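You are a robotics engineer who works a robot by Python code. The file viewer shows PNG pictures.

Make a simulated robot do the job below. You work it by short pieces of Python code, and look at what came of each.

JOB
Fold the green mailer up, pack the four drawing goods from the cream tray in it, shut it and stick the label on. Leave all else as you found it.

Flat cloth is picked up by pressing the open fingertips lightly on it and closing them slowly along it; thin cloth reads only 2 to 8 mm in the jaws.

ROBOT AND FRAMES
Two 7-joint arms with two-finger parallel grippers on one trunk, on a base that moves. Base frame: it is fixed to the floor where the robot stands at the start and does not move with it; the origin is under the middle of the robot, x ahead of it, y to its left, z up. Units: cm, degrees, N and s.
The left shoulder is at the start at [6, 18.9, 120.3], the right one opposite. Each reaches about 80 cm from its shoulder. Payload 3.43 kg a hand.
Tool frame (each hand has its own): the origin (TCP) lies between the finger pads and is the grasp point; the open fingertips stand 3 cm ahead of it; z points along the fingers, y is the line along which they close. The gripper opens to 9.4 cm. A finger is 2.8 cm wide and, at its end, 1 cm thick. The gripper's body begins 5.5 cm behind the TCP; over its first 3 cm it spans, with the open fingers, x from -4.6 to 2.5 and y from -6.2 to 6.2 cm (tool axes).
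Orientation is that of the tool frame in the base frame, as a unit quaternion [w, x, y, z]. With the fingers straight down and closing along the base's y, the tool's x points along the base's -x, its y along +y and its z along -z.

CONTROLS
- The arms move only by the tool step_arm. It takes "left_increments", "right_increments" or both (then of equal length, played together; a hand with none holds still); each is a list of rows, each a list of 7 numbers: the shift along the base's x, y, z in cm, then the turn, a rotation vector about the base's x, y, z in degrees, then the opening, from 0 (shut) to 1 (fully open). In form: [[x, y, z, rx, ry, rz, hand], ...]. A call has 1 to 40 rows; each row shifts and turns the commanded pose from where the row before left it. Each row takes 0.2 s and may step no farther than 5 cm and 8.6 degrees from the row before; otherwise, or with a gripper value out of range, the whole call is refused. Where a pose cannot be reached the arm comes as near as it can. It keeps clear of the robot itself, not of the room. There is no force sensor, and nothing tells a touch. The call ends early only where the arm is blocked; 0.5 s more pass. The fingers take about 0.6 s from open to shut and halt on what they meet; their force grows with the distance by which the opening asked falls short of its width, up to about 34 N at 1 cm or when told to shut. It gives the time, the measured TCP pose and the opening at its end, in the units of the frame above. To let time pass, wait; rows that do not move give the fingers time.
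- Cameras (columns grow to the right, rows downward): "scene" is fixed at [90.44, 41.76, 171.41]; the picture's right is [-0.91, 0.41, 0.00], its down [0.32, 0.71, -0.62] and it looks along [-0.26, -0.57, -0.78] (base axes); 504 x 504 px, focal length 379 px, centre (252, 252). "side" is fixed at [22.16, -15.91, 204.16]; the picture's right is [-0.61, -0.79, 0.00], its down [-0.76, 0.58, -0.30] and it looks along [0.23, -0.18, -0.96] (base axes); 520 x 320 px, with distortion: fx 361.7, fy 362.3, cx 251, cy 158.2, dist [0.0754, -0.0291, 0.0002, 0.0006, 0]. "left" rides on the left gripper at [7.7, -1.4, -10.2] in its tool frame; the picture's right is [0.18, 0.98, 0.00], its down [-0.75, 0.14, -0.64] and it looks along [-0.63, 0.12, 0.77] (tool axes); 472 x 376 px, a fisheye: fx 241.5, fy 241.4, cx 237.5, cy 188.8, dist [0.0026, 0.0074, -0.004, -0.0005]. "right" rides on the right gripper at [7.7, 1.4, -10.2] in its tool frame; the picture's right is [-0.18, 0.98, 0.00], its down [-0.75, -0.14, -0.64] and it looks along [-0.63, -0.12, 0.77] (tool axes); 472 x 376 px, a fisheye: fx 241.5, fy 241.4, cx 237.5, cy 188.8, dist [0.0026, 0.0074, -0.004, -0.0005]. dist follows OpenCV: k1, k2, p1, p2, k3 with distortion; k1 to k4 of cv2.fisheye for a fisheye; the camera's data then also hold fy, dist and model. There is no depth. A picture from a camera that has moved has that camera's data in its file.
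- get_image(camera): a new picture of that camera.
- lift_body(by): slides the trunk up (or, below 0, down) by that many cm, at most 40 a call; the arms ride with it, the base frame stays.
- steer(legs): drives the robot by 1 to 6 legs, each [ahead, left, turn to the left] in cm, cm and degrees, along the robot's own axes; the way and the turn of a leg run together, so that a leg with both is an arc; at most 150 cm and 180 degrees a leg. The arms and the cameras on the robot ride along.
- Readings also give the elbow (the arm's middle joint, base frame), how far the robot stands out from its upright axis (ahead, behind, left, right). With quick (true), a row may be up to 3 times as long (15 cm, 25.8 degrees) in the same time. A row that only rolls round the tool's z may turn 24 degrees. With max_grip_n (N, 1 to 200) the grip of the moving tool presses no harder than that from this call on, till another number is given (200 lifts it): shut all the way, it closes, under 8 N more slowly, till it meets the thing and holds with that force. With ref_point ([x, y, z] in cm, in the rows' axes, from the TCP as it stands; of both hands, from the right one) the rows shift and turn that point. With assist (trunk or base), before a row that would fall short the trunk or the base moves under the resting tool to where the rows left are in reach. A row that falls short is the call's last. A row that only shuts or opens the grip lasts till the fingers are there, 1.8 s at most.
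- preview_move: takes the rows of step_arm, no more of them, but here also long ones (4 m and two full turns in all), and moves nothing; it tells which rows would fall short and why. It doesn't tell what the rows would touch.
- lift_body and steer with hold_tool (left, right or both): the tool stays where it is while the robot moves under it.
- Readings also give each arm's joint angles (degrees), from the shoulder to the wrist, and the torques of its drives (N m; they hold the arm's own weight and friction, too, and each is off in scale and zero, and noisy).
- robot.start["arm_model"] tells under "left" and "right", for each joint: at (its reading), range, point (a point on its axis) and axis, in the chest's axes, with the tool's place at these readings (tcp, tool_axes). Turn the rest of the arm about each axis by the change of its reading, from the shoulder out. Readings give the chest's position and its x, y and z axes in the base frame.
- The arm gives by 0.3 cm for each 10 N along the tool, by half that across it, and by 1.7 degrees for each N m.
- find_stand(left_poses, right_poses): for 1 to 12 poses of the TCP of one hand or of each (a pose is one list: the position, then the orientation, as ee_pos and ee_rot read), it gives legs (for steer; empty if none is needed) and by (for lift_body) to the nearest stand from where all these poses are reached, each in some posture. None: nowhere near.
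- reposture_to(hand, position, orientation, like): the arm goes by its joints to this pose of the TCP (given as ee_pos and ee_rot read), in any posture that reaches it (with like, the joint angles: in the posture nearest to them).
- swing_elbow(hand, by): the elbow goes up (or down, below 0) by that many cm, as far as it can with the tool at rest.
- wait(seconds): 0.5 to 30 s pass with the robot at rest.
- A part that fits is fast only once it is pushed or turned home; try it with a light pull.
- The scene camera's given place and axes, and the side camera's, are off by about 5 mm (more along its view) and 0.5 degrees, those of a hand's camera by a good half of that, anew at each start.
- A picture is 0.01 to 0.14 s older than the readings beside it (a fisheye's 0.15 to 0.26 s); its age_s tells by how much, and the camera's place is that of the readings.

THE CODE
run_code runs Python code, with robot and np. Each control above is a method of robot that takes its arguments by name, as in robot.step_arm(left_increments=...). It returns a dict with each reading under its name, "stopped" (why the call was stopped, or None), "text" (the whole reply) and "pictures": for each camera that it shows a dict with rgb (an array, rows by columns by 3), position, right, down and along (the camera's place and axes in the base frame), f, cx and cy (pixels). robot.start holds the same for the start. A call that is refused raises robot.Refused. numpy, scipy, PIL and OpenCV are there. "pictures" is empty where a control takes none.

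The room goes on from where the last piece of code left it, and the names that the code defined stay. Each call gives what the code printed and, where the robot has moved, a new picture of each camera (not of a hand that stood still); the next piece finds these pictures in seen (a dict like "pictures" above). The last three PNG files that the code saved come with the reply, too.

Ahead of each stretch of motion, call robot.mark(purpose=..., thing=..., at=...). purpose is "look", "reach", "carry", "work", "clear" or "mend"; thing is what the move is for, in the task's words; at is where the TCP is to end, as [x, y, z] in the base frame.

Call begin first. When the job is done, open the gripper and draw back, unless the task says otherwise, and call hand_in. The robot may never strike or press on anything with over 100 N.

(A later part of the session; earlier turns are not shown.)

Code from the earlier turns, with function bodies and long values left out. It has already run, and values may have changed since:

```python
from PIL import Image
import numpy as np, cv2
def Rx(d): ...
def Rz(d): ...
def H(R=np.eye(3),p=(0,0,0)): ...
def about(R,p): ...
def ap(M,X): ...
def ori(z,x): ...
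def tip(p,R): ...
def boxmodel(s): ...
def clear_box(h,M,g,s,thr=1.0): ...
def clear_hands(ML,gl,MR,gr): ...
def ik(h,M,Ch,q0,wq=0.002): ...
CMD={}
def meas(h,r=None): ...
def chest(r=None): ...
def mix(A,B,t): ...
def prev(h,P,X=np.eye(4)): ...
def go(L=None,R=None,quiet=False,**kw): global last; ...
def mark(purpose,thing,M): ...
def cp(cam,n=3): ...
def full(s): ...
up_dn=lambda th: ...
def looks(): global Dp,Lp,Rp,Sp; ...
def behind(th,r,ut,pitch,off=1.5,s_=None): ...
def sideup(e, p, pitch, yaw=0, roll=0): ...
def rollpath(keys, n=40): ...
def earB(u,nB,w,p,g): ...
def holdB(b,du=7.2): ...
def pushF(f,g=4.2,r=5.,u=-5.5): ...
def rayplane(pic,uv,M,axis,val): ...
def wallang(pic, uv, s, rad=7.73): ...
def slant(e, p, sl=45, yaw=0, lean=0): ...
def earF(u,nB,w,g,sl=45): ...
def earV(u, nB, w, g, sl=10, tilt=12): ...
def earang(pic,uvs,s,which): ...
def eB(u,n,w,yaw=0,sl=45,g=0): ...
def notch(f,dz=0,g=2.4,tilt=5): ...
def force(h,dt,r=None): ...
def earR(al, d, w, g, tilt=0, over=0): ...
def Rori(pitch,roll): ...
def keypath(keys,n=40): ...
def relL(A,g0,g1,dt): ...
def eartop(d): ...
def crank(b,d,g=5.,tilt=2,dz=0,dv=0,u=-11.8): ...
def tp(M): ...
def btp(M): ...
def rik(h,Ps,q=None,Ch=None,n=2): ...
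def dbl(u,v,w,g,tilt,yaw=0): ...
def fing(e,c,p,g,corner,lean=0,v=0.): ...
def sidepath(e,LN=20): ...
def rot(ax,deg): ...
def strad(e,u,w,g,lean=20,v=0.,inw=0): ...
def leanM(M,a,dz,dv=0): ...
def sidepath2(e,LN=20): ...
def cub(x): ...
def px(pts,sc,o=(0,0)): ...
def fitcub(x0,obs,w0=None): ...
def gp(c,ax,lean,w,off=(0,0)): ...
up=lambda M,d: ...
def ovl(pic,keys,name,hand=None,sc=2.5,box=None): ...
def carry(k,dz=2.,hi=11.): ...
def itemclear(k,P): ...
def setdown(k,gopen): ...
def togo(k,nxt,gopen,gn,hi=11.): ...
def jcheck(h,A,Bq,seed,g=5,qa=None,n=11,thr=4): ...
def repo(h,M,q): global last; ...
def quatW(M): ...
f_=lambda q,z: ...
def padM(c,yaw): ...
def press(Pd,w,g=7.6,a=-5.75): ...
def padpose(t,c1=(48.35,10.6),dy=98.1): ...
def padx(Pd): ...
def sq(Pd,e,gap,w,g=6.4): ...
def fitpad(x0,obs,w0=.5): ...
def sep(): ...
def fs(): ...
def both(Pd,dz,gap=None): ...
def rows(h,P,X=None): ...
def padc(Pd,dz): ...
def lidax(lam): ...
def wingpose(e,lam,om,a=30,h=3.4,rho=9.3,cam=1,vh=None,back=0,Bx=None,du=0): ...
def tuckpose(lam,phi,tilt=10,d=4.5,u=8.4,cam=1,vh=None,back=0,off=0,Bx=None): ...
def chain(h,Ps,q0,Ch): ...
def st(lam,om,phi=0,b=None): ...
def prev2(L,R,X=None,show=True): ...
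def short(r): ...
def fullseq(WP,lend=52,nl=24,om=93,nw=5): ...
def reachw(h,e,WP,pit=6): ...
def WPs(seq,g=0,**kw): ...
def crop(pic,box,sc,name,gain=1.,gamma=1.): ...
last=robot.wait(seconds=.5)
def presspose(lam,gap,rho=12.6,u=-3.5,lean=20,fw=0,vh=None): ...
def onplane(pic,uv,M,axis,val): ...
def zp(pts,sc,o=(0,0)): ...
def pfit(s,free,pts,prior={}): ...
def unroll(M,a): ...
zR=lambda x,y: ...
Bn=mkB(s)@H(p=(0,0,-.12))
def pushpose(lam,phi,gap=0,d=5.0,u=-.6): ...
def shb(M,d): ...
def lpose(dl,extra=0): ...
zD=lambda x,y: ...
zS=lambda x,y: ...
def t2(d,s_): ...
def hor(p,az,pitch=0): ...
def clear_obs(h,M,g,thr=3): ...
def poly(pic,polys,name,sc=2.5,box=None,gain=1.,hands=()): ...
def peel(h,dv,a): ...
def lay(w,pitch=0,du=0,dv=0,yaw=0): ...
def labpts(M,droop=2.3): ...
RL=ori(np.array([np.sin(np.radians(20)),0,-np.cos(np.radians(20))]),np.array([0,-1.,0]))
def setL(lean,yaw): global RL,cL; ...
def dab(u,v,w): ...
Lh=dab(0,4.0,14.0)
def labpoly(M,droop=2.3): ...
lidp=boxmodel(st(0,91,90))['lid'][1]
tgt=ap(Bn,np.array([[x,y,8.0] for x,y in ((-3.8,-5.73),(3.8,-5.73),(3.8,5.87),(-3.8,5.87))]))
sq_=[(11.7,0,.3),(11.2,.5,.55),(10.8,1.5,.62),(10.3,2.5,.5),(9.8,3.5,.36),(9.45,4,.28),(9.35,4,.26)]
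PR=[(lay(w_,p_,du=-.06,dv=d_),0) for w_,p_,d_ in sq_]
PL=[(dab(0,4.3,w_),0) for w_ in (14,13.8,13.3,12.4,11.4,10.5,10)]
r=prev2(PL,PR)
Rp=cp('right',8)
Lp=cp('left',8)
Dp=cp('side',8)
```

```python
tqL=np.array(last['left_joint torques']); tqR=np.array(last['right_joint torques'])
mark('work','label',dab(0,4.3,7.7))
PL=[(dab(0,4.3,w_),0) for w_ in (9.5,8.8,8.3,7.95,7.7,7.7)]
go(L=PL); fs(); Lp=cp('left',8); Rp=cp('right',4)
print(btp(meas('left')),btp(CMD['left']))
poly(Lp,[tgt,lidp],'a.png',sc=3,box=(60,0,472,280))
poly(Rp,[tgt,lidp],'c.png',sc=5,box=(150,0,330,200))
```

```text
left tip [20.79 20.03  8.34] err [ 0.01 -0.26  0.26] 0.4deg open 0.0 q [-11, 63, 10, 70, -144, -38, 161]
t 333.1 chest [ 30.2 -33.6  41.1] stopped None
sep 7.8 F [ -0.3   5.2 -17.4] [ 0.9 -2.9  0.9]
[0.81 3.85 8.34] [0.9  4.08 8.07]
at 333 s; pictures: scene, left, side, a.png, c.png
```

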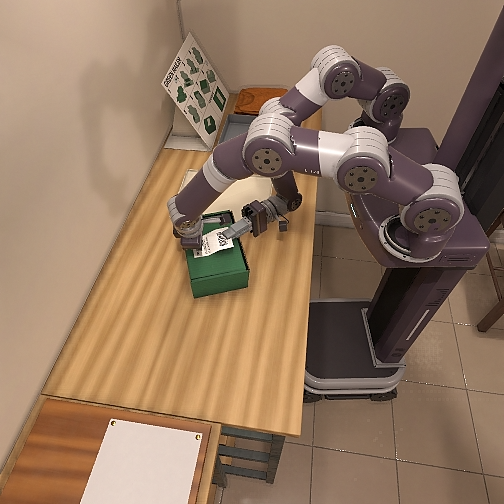

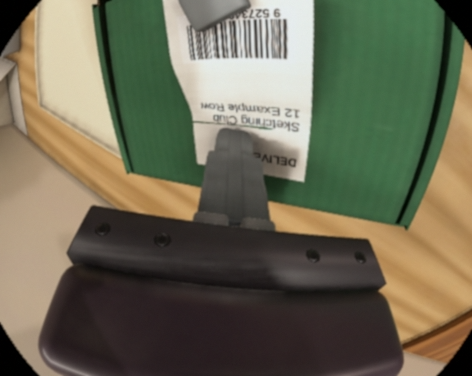

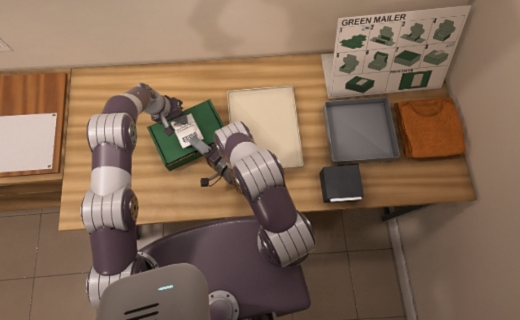

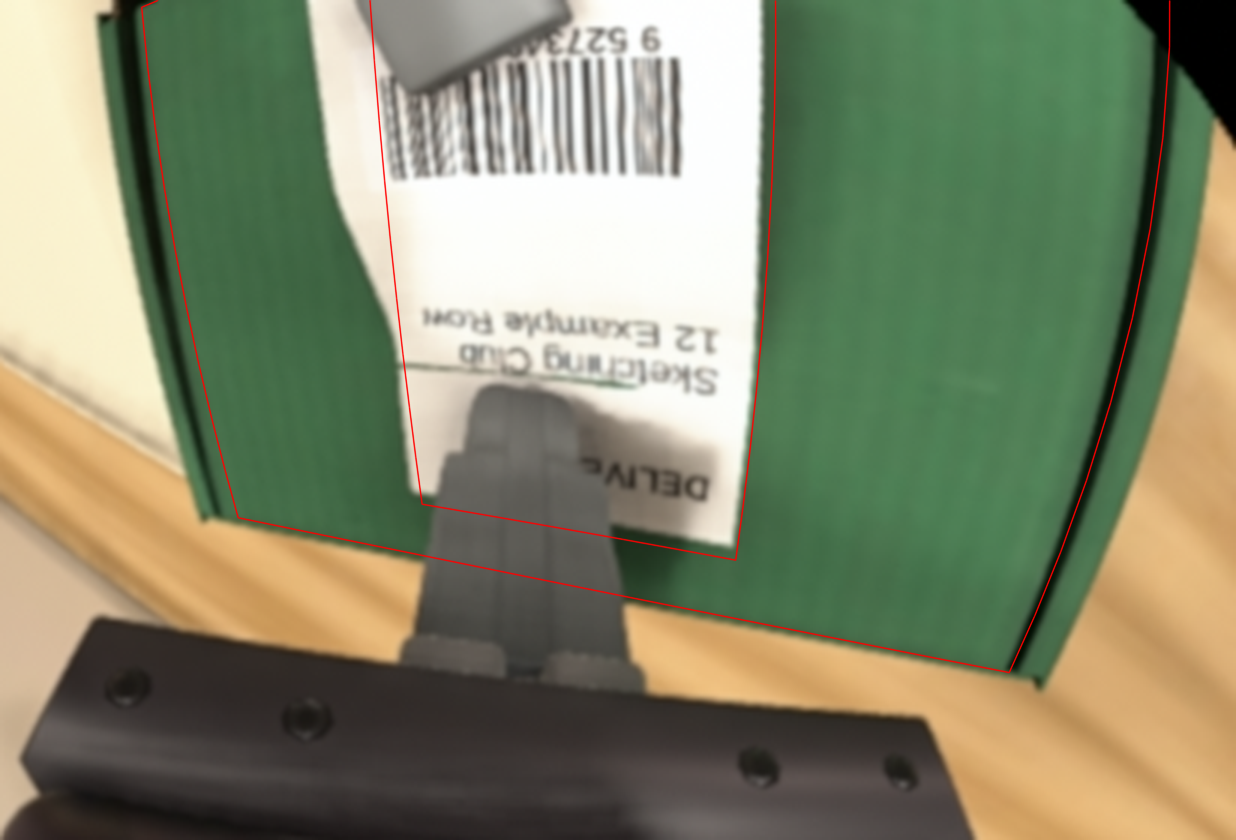

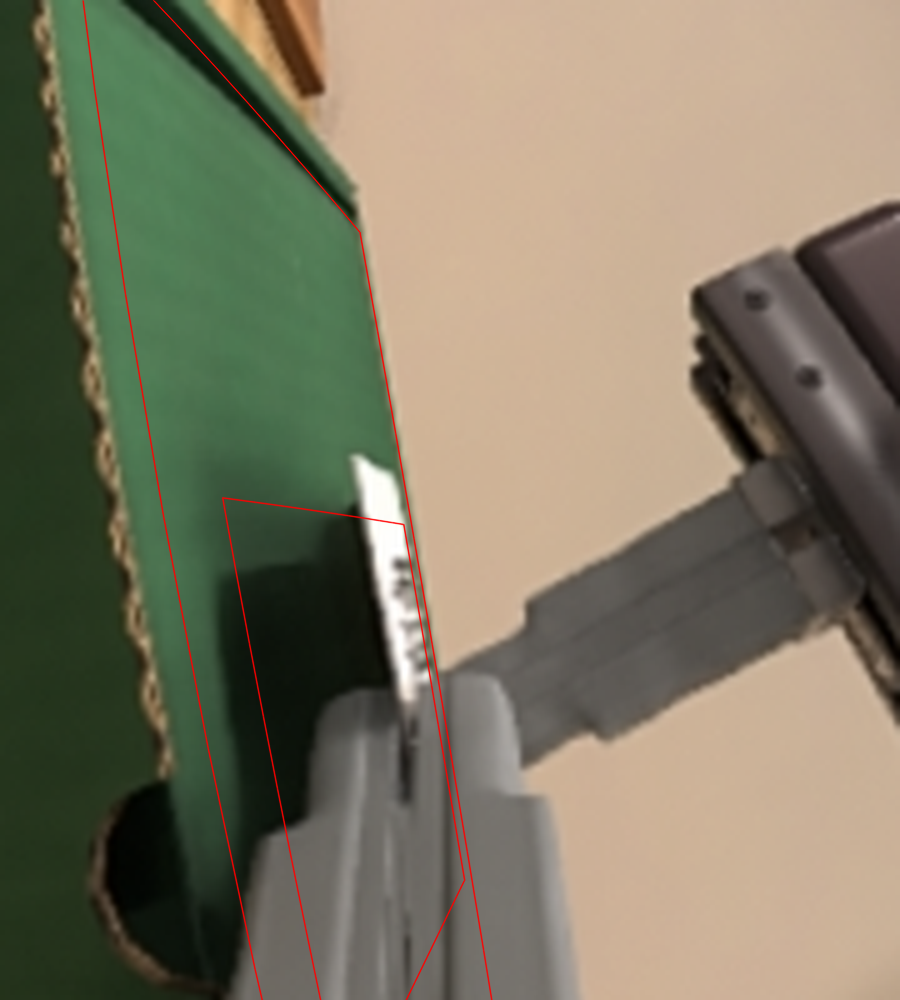

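```python
M0=CMD['right'].copy()
def rb(b,u_): return up(M0@H(p=(0,0,-b)),u_)
PR=[(rb(0,.2),.09),(rb(0.05,.42),.11),(rb(.6,.45),.11),(rb(1.8,.45),.11),(rb(3.5,.5),.11),(rb(5.2,.9),.14),(rb(6.2,1.3),.18)]
PL=[(dab(0,4.3,7.9),0)]*len(PR)
mark('clear','label',PR[-1][0])
r=prev2(PL,PR); assert 'every row' in r['text']
go(L=PL,R=PR); Lp=cp('left',8); Rp=cp('right',8); Dp=cp('side',8)
poly(Lp,[tgt,lidp],'a.png',sc=3,box=(60,0,472,280))
crop(Rp,(150,20,300,220),6,'c.png')
poly(Dp,[tgt,lidp],'b.png',sc=10,box=(135,85,240,180))
```

```text
every row is in reach
left tip [20.77 20.07  8.37] err [-0.01 -0.21  0.09] 0.2deg open 0.0 q [-10, 63, 10, 70, -144, -39, 161]
right tip [27.39  7.9  11.2 ] err [ 0.06 -0.31  0.16] 0.2deg open 1.77 q [-5, 58, 61, 87, -33, -109, 78]
t 335.0 chest [ 30.2 -33.6  41. ] stopped None
at 335 s; pictures: scene, right, side, a.png, c.png, b.png
```

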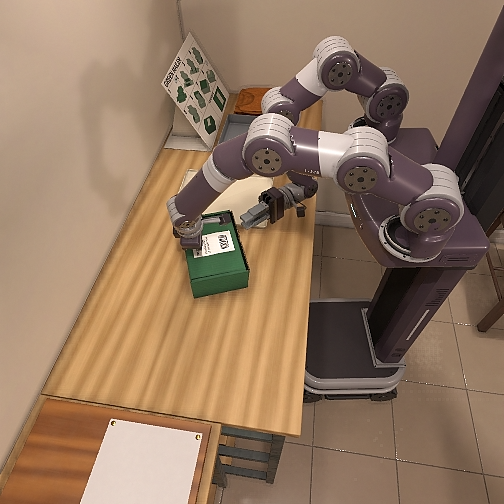

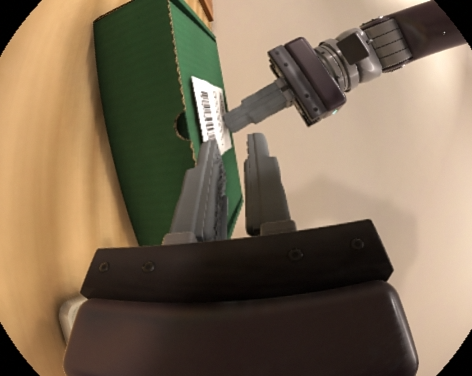

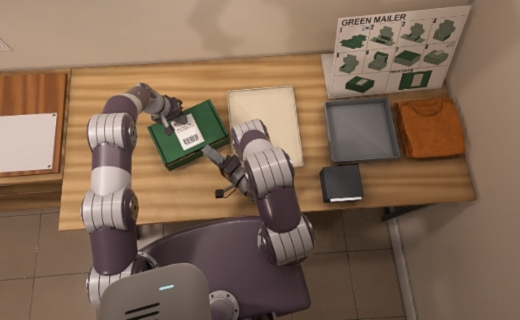

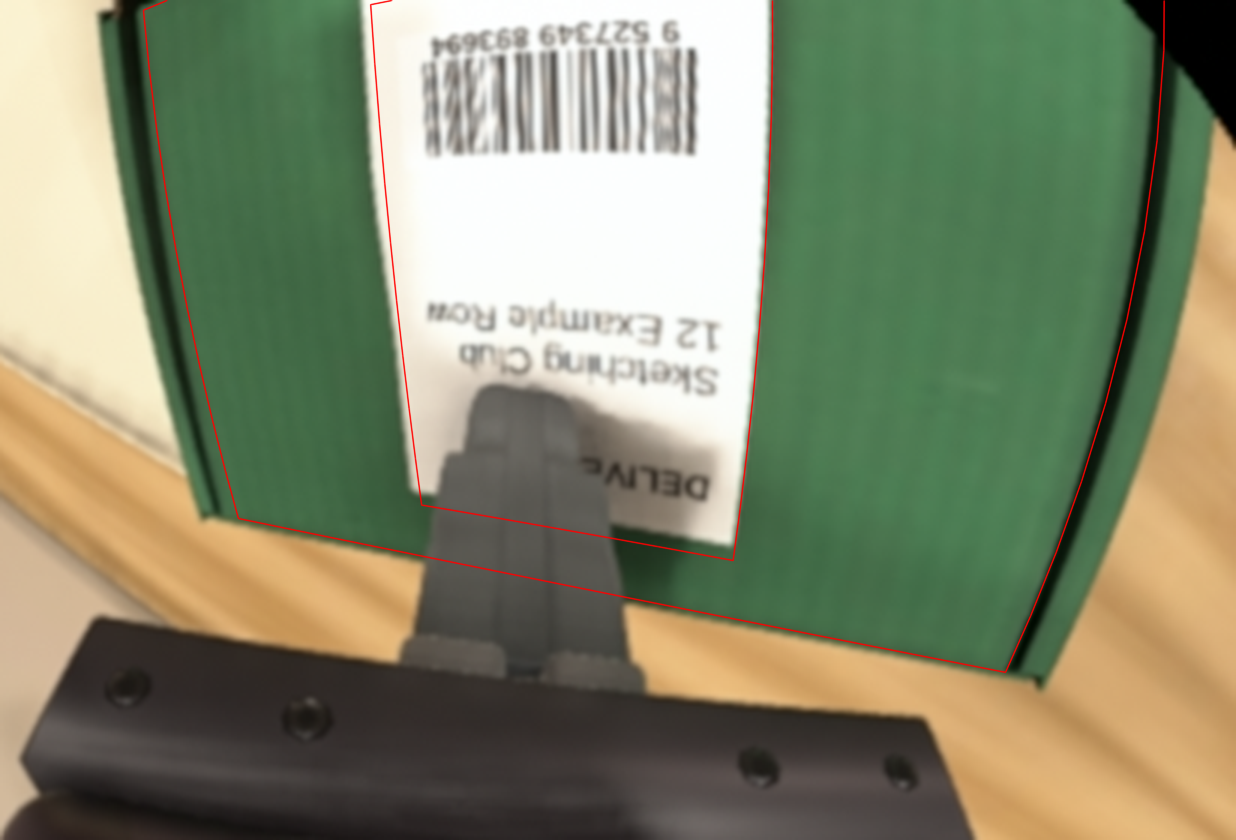

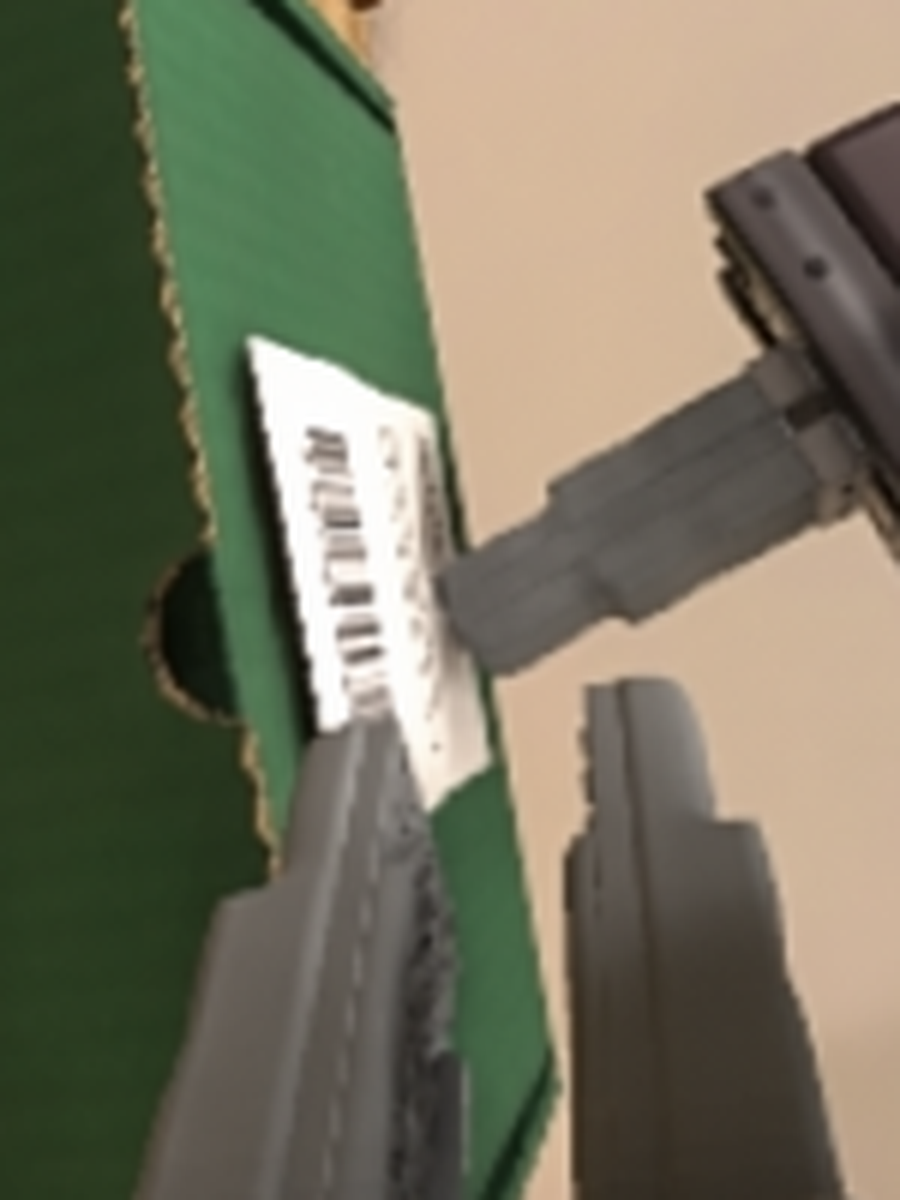

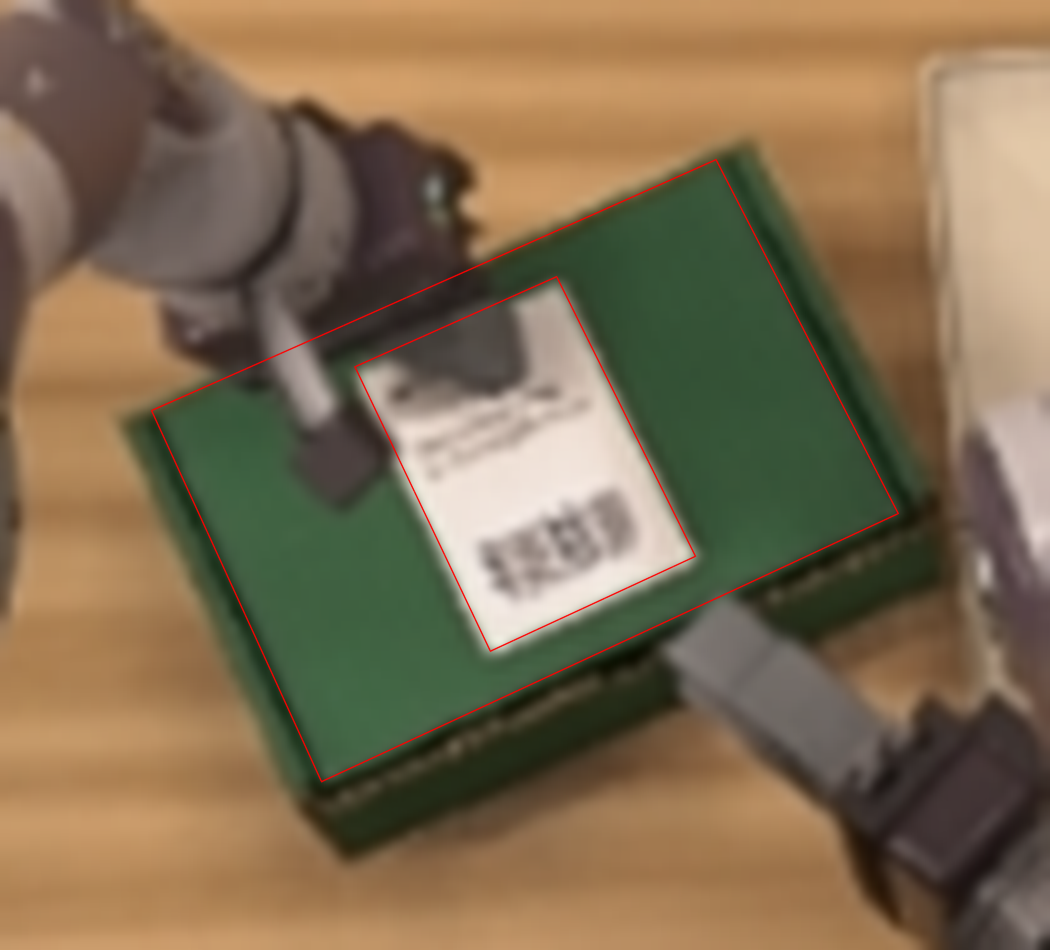

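```python
PL=[]; v0=4.3
for v1,w1 in ((2.0,7.85),(-.2,7.8),(-2.3,7.75),(-4.2,7.7)):
    PL+=[(dab(0,v0,8.75),0),(dab(0,(v0+v1)/2,9.35),0),(dab(0,v1,8.8),0),(dab(0,v1,w1+.15),0),(dab(0,v1,w1),0),(dab(0,v1,w1),0)]; v0=v1
print(min(clear_hands(M,0,meas('right'),1.8) for M,g in PL))
r=prev('left',PL); assert 'every row' in r['text']
mark('work','label',PL[-1][0])
go(L=PL[:12]); fs(); Rp=cp('right',8); crop(Rp,(170,50,270,170),8,'a.png'); print(btp(meas('left')),btp(CMD['left']))
go(L=PL[12:]); fs(); Rp=cp('right',8); crop(Rp,(170,50,270,170),8,'b.png'); print(btp(meas('left')),btp(CMD['left']))
```

```text
4.1
left 24 every row is in reach
left tip [22.54 15.58  8.11] err [ 0.09 -0.51 -0.07] 0.2deg open 0.0 q [-13, 55, 16, 80, -136, -32, 153]
t 337.4 chest [ 30.2 -33.6  41.1] stopped None
sep 9.1 F [  0.3   0.8 -11.1] [ 1.5 -1.7 -3.1]
[ 0.79 -0.93  8.11] [ 0.9  -0.42  8.17]
left tip [23.93 11.91  7.89] err [-0.01 -0.47 -0.19] 0.2deg open 0.0 q [-15, 49, 21, 87, -126, -27, 145]
t 339.9 chest [ 30.3 -33.8  41.1] stopped None
sep 5.36 F [ -0.1   5.4 -21.3] [ 1.3 -1.4 -2.5]
[ 0.72 -4.86  7.89] [ 0.9  -4.42  8.07]
at 340 s; pictures: scene, left, side, a.png, b.png
```

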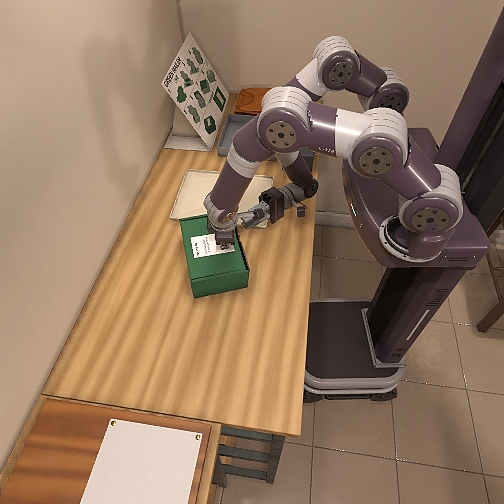

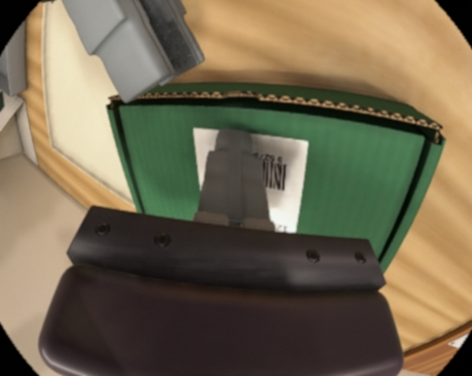

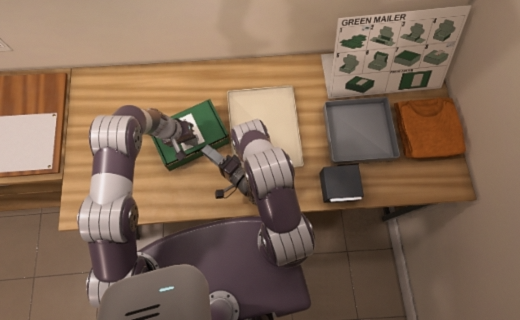

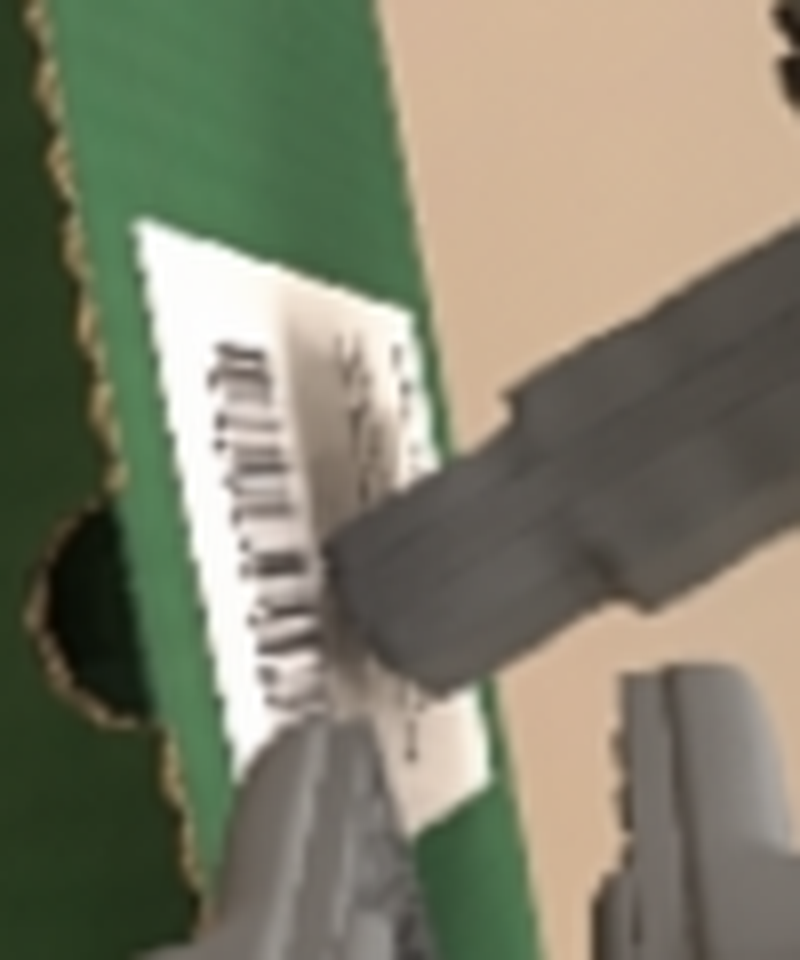

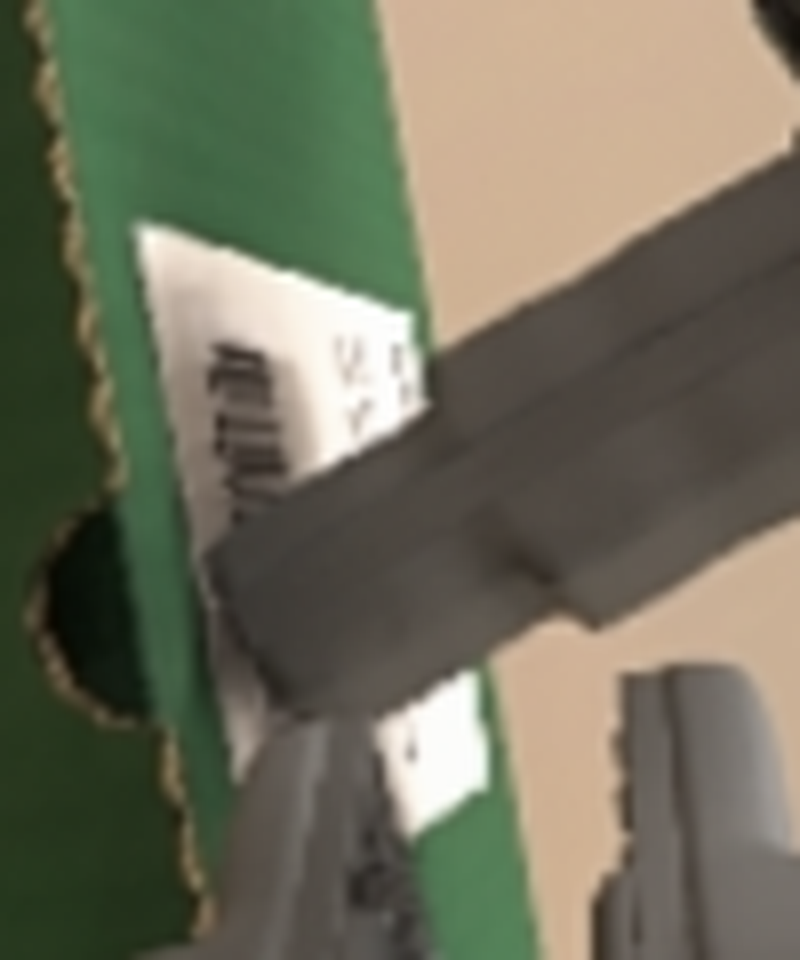

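```python
tqL=np.array(last['left_joint torques']); tqR=np.array(last['right_joint torques'])
go(L=[(dab(0,-4.2,7.47),0)]*2); fs(); print(btp(meas('left')),btp(CMD['left'])); Rp=cp('right',8); crop(Rp,(170,50,270,170),8,'b.png')
```

```text
left tip [23.92 11.93  7.87] err [-0.02 -0.45  0.02] 0.3deg open 0.0 q [-15, 50, 21, 87, -127, -27, 145]
t 340.4 chest [ 30.2 -33.8  41. ] stopped None
sep 5.36 F [ 0.6 -1.6  1.2] [ 0.5 -1.4  1.5]
[ 0.71 -4.84  7.87] [ 0.9  -4.42  7.84]
at 340 s; pictures: scene, side, b.png
```

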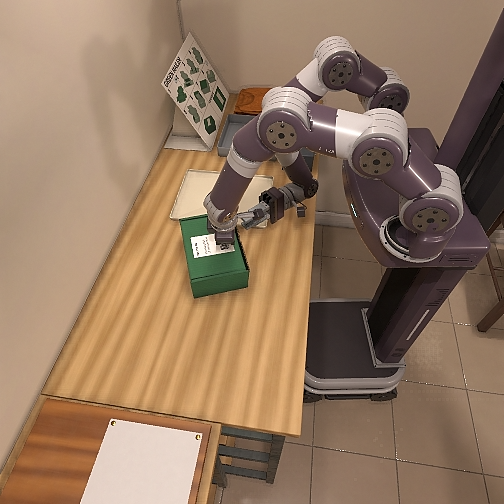

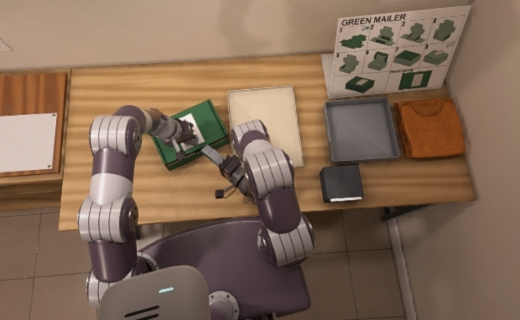

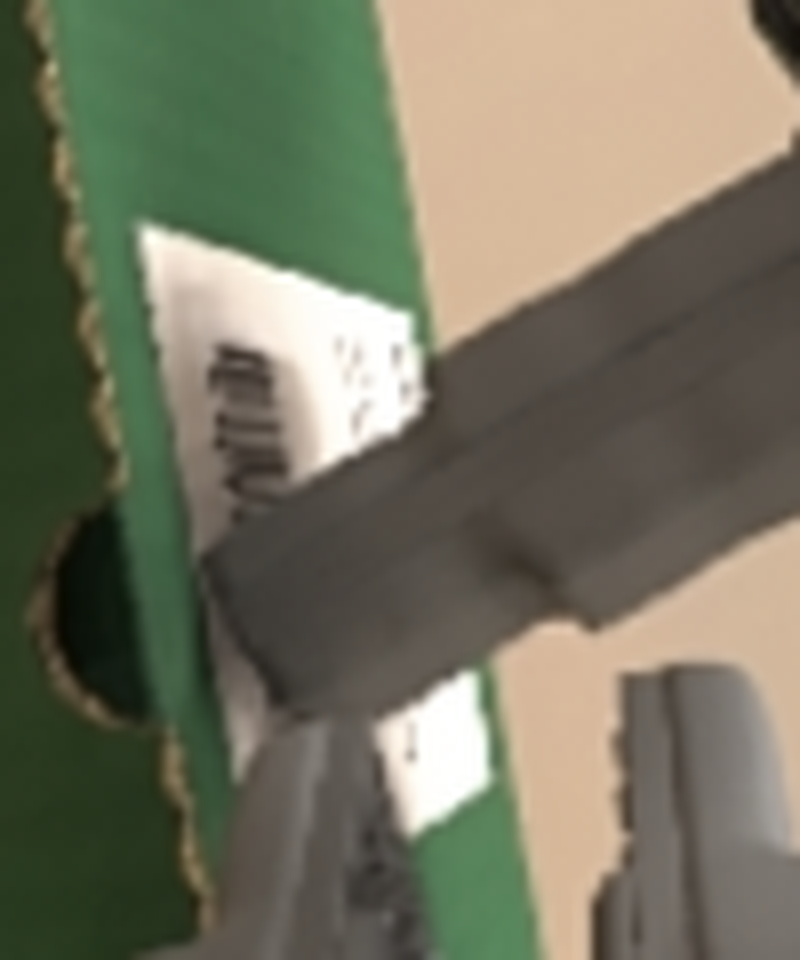

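```python
last=robot.wait(seconds=.5); fs(); print(btp(meas('left')),btp(CMD['left'])); Rp=cp('right',8); crop(Rp,(170,50,270,170),8,'b.png')
```

```text
sep 5.36 F [ 0.5 -0.7 -0.4] [ 1.5 -1.4  2.3]
[ 0.71 -4.84  7.88] [ 0.9  -4.42  7.84]
at 341 s; pictures: scene, side, b.png
```

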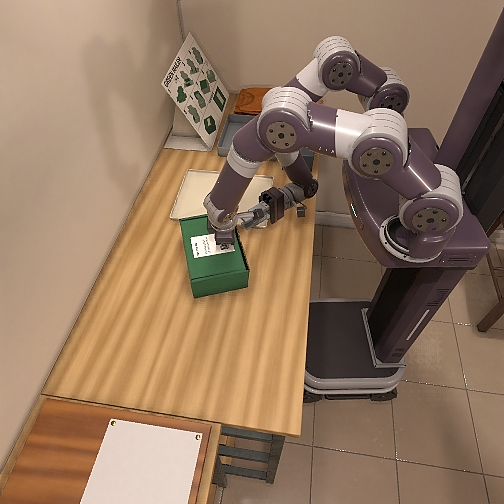

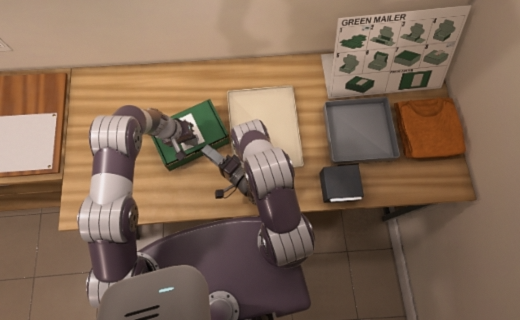

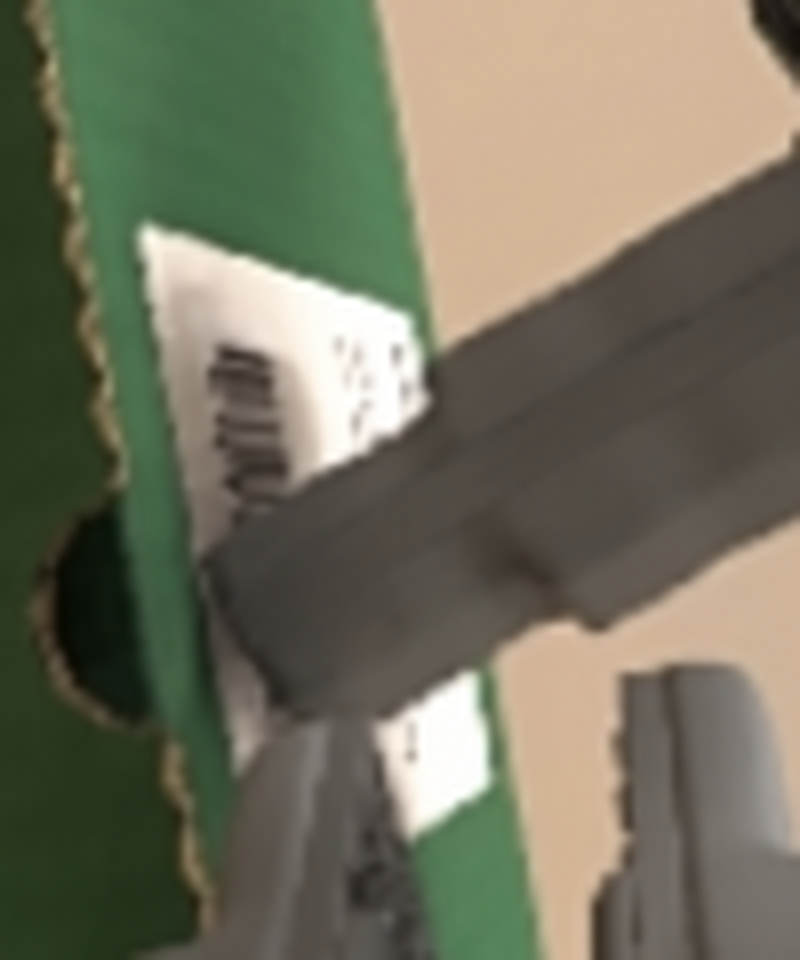

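```python
tq1=np.array(last['left_joint torques']); print(tqL,tq1)
mark('clear','label',dab(0,-4,10))
go(L=[(dab(0,-4.2,w_),0) for w_ in (7.9,8.6,9.4,10)]); print(np.array(last['left_joint torques']), force('left',tq1-np.array(last['left_joint torques'])))
print(btp(meas('left')),btp(CMD['left'])); Rp=cp('right',12); Lp=cp('left',8); crop(Rp,(170,50,270,170),8,'b.png'); crop(Lp,(90,50,460,250),3.2,'a.png')
```

```text
[ 1.160e+00 -1.018e+01 -7.310e+00 -1.890e+00 -2.500e-01  8.000e-01
  1.000e-02] [ 0.75 -9.85 -6.96 -1.24 -0.03  1.01  0.02]
left tip [23.88 12.02  9.91] err [-0.05 -0.35 -0.47] 0.3deg open 0.0 q [-15, 47, 20, 90, -129, -28, 148]
t 342.3 chest [ 30.2 -33.6  41. ] stopped None
[  0.66 -16.02 -10.63  -1.42   0.22  -0.08  -0.07] [  1.7   5.1 -17.7]
[ 0.71 -4.73  9.91] [ 0.9  -4.42 10.37]
at 342 s; pictures: scene, left, side, b.png, a.png
```

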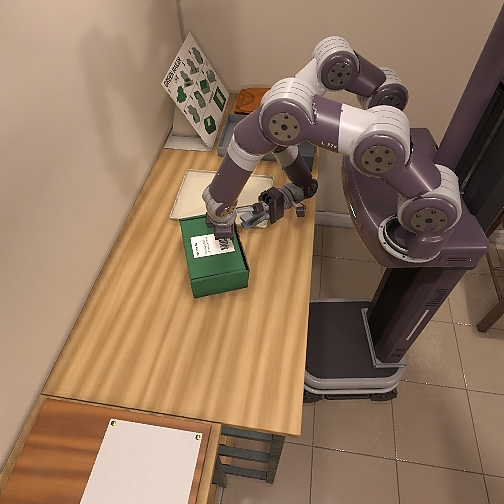

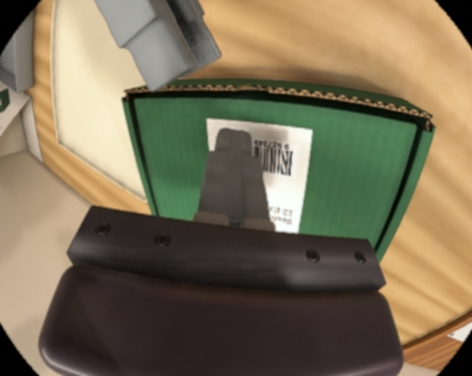

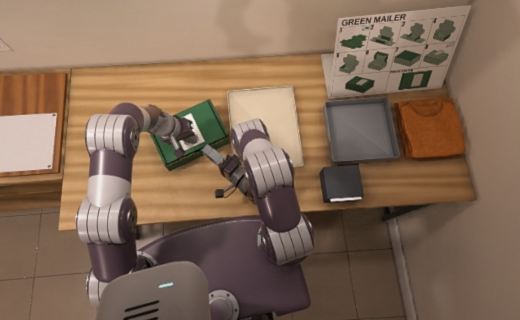

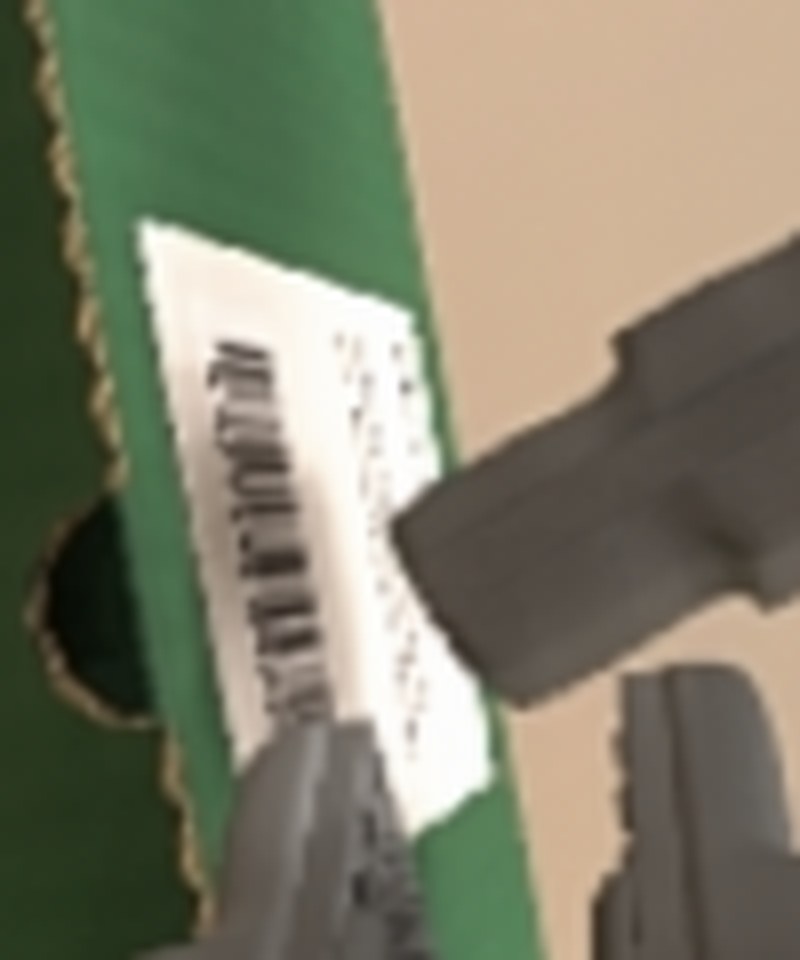

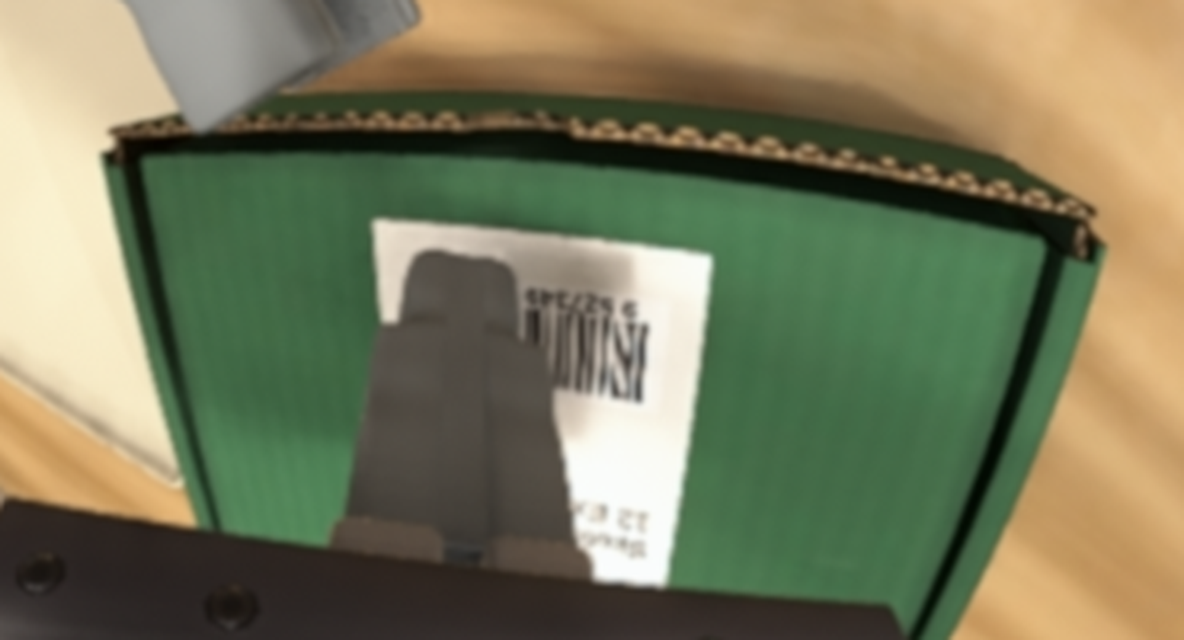

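```python
Le=shb(CMD['left'],(-15,0,13)); Re=H(p=(15,1,11))@about(Rx(-14),tp(CMD['right']))@CMD['right']
es=[.04,.14,.29,.46,.63,.79,.91,.98,1]
PL=[(up(mix(CMD['left'],Le,e),2.5*np.sin(np.pi*e)),min(1,e*1.3)) for e in es]; PR=[(up(mix(CMD['right'],Re,e),1.5*np.sin(np.pi*e)),.18+.82*e) for e in es]
print([(clear_box('left',a,ga*9.4,st(0,91,90),1.5),clear_box('right',b,gb*9.4,st(0,91,90),1.5),clear_obs('right',b,gb*9.4),clear_hands(a,ga*9.4,b,gb*9.4)) for (a,ga),(b,gb) in zip(PL,PR)])
r=prev2(PL,PR); assert 'every row' in r['text']
mark('clear','mailer',Le)
go(L=PL,R=PR,max_grip_n=200)
Sp=cp('scene',12); Dp=cp('side',12); Sp1=Sp['rgb'].copy()
last=robot.wait(seconds=4)
Sp=cp('scene',12); Dp=cp('side',12); Rp=cp('right',6); Lp=cp('left',6)
print('change in box region',np.abs(Sp['rgb'][205:300,175:255].astype(float)-Sp1[205:300,175:255]).max())
poly(Sp,[tgt,lidp],'a.png',sc=9,box=(165,195,265,305),gain=1.15)
poly(Dp,[tgt,lidp],'b.png',sc=10,box=(135,85,240,180))
a0=robot.start['pictures']['side']['rgb']; Image.fromarray(np.vstack([a0[:240],Dp['rgb'][:240].astype(np.uint8)])).resize((1300,1200),Image.LANCZOS).save('c.png')
```

```text
[([], [], {}, 4.2), ([], [], {}, 5.4), ([], [], {}, 8.2), ([], [], {}, 12.0), ([], [], {}, 15.9), ([], [], {}, 19.8), ([], [], {}, 23.4), ([], [], {}, 25.4), ([], [], {}, 26.0)]
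every row is in reach
left tip [10.09  6.44 22.87] err [ 0.08 -0.36 -0.51] 0.1deg open 9.4 q [6, 23, 17, 106, -146, -42, 146]
right tip [42.32  8.96 22.35] err [-0.02 -0.27  0.32] 0.5deg open 9.21 q [40, 27, 50, 116, -74, -79, 89]
t 345.2 chest [ 30.2 -33.7  40.5] stopped None
change in box region 104.0
at 349 s; pictures: scene, right, left, side, a.png, b.png, c.png
```

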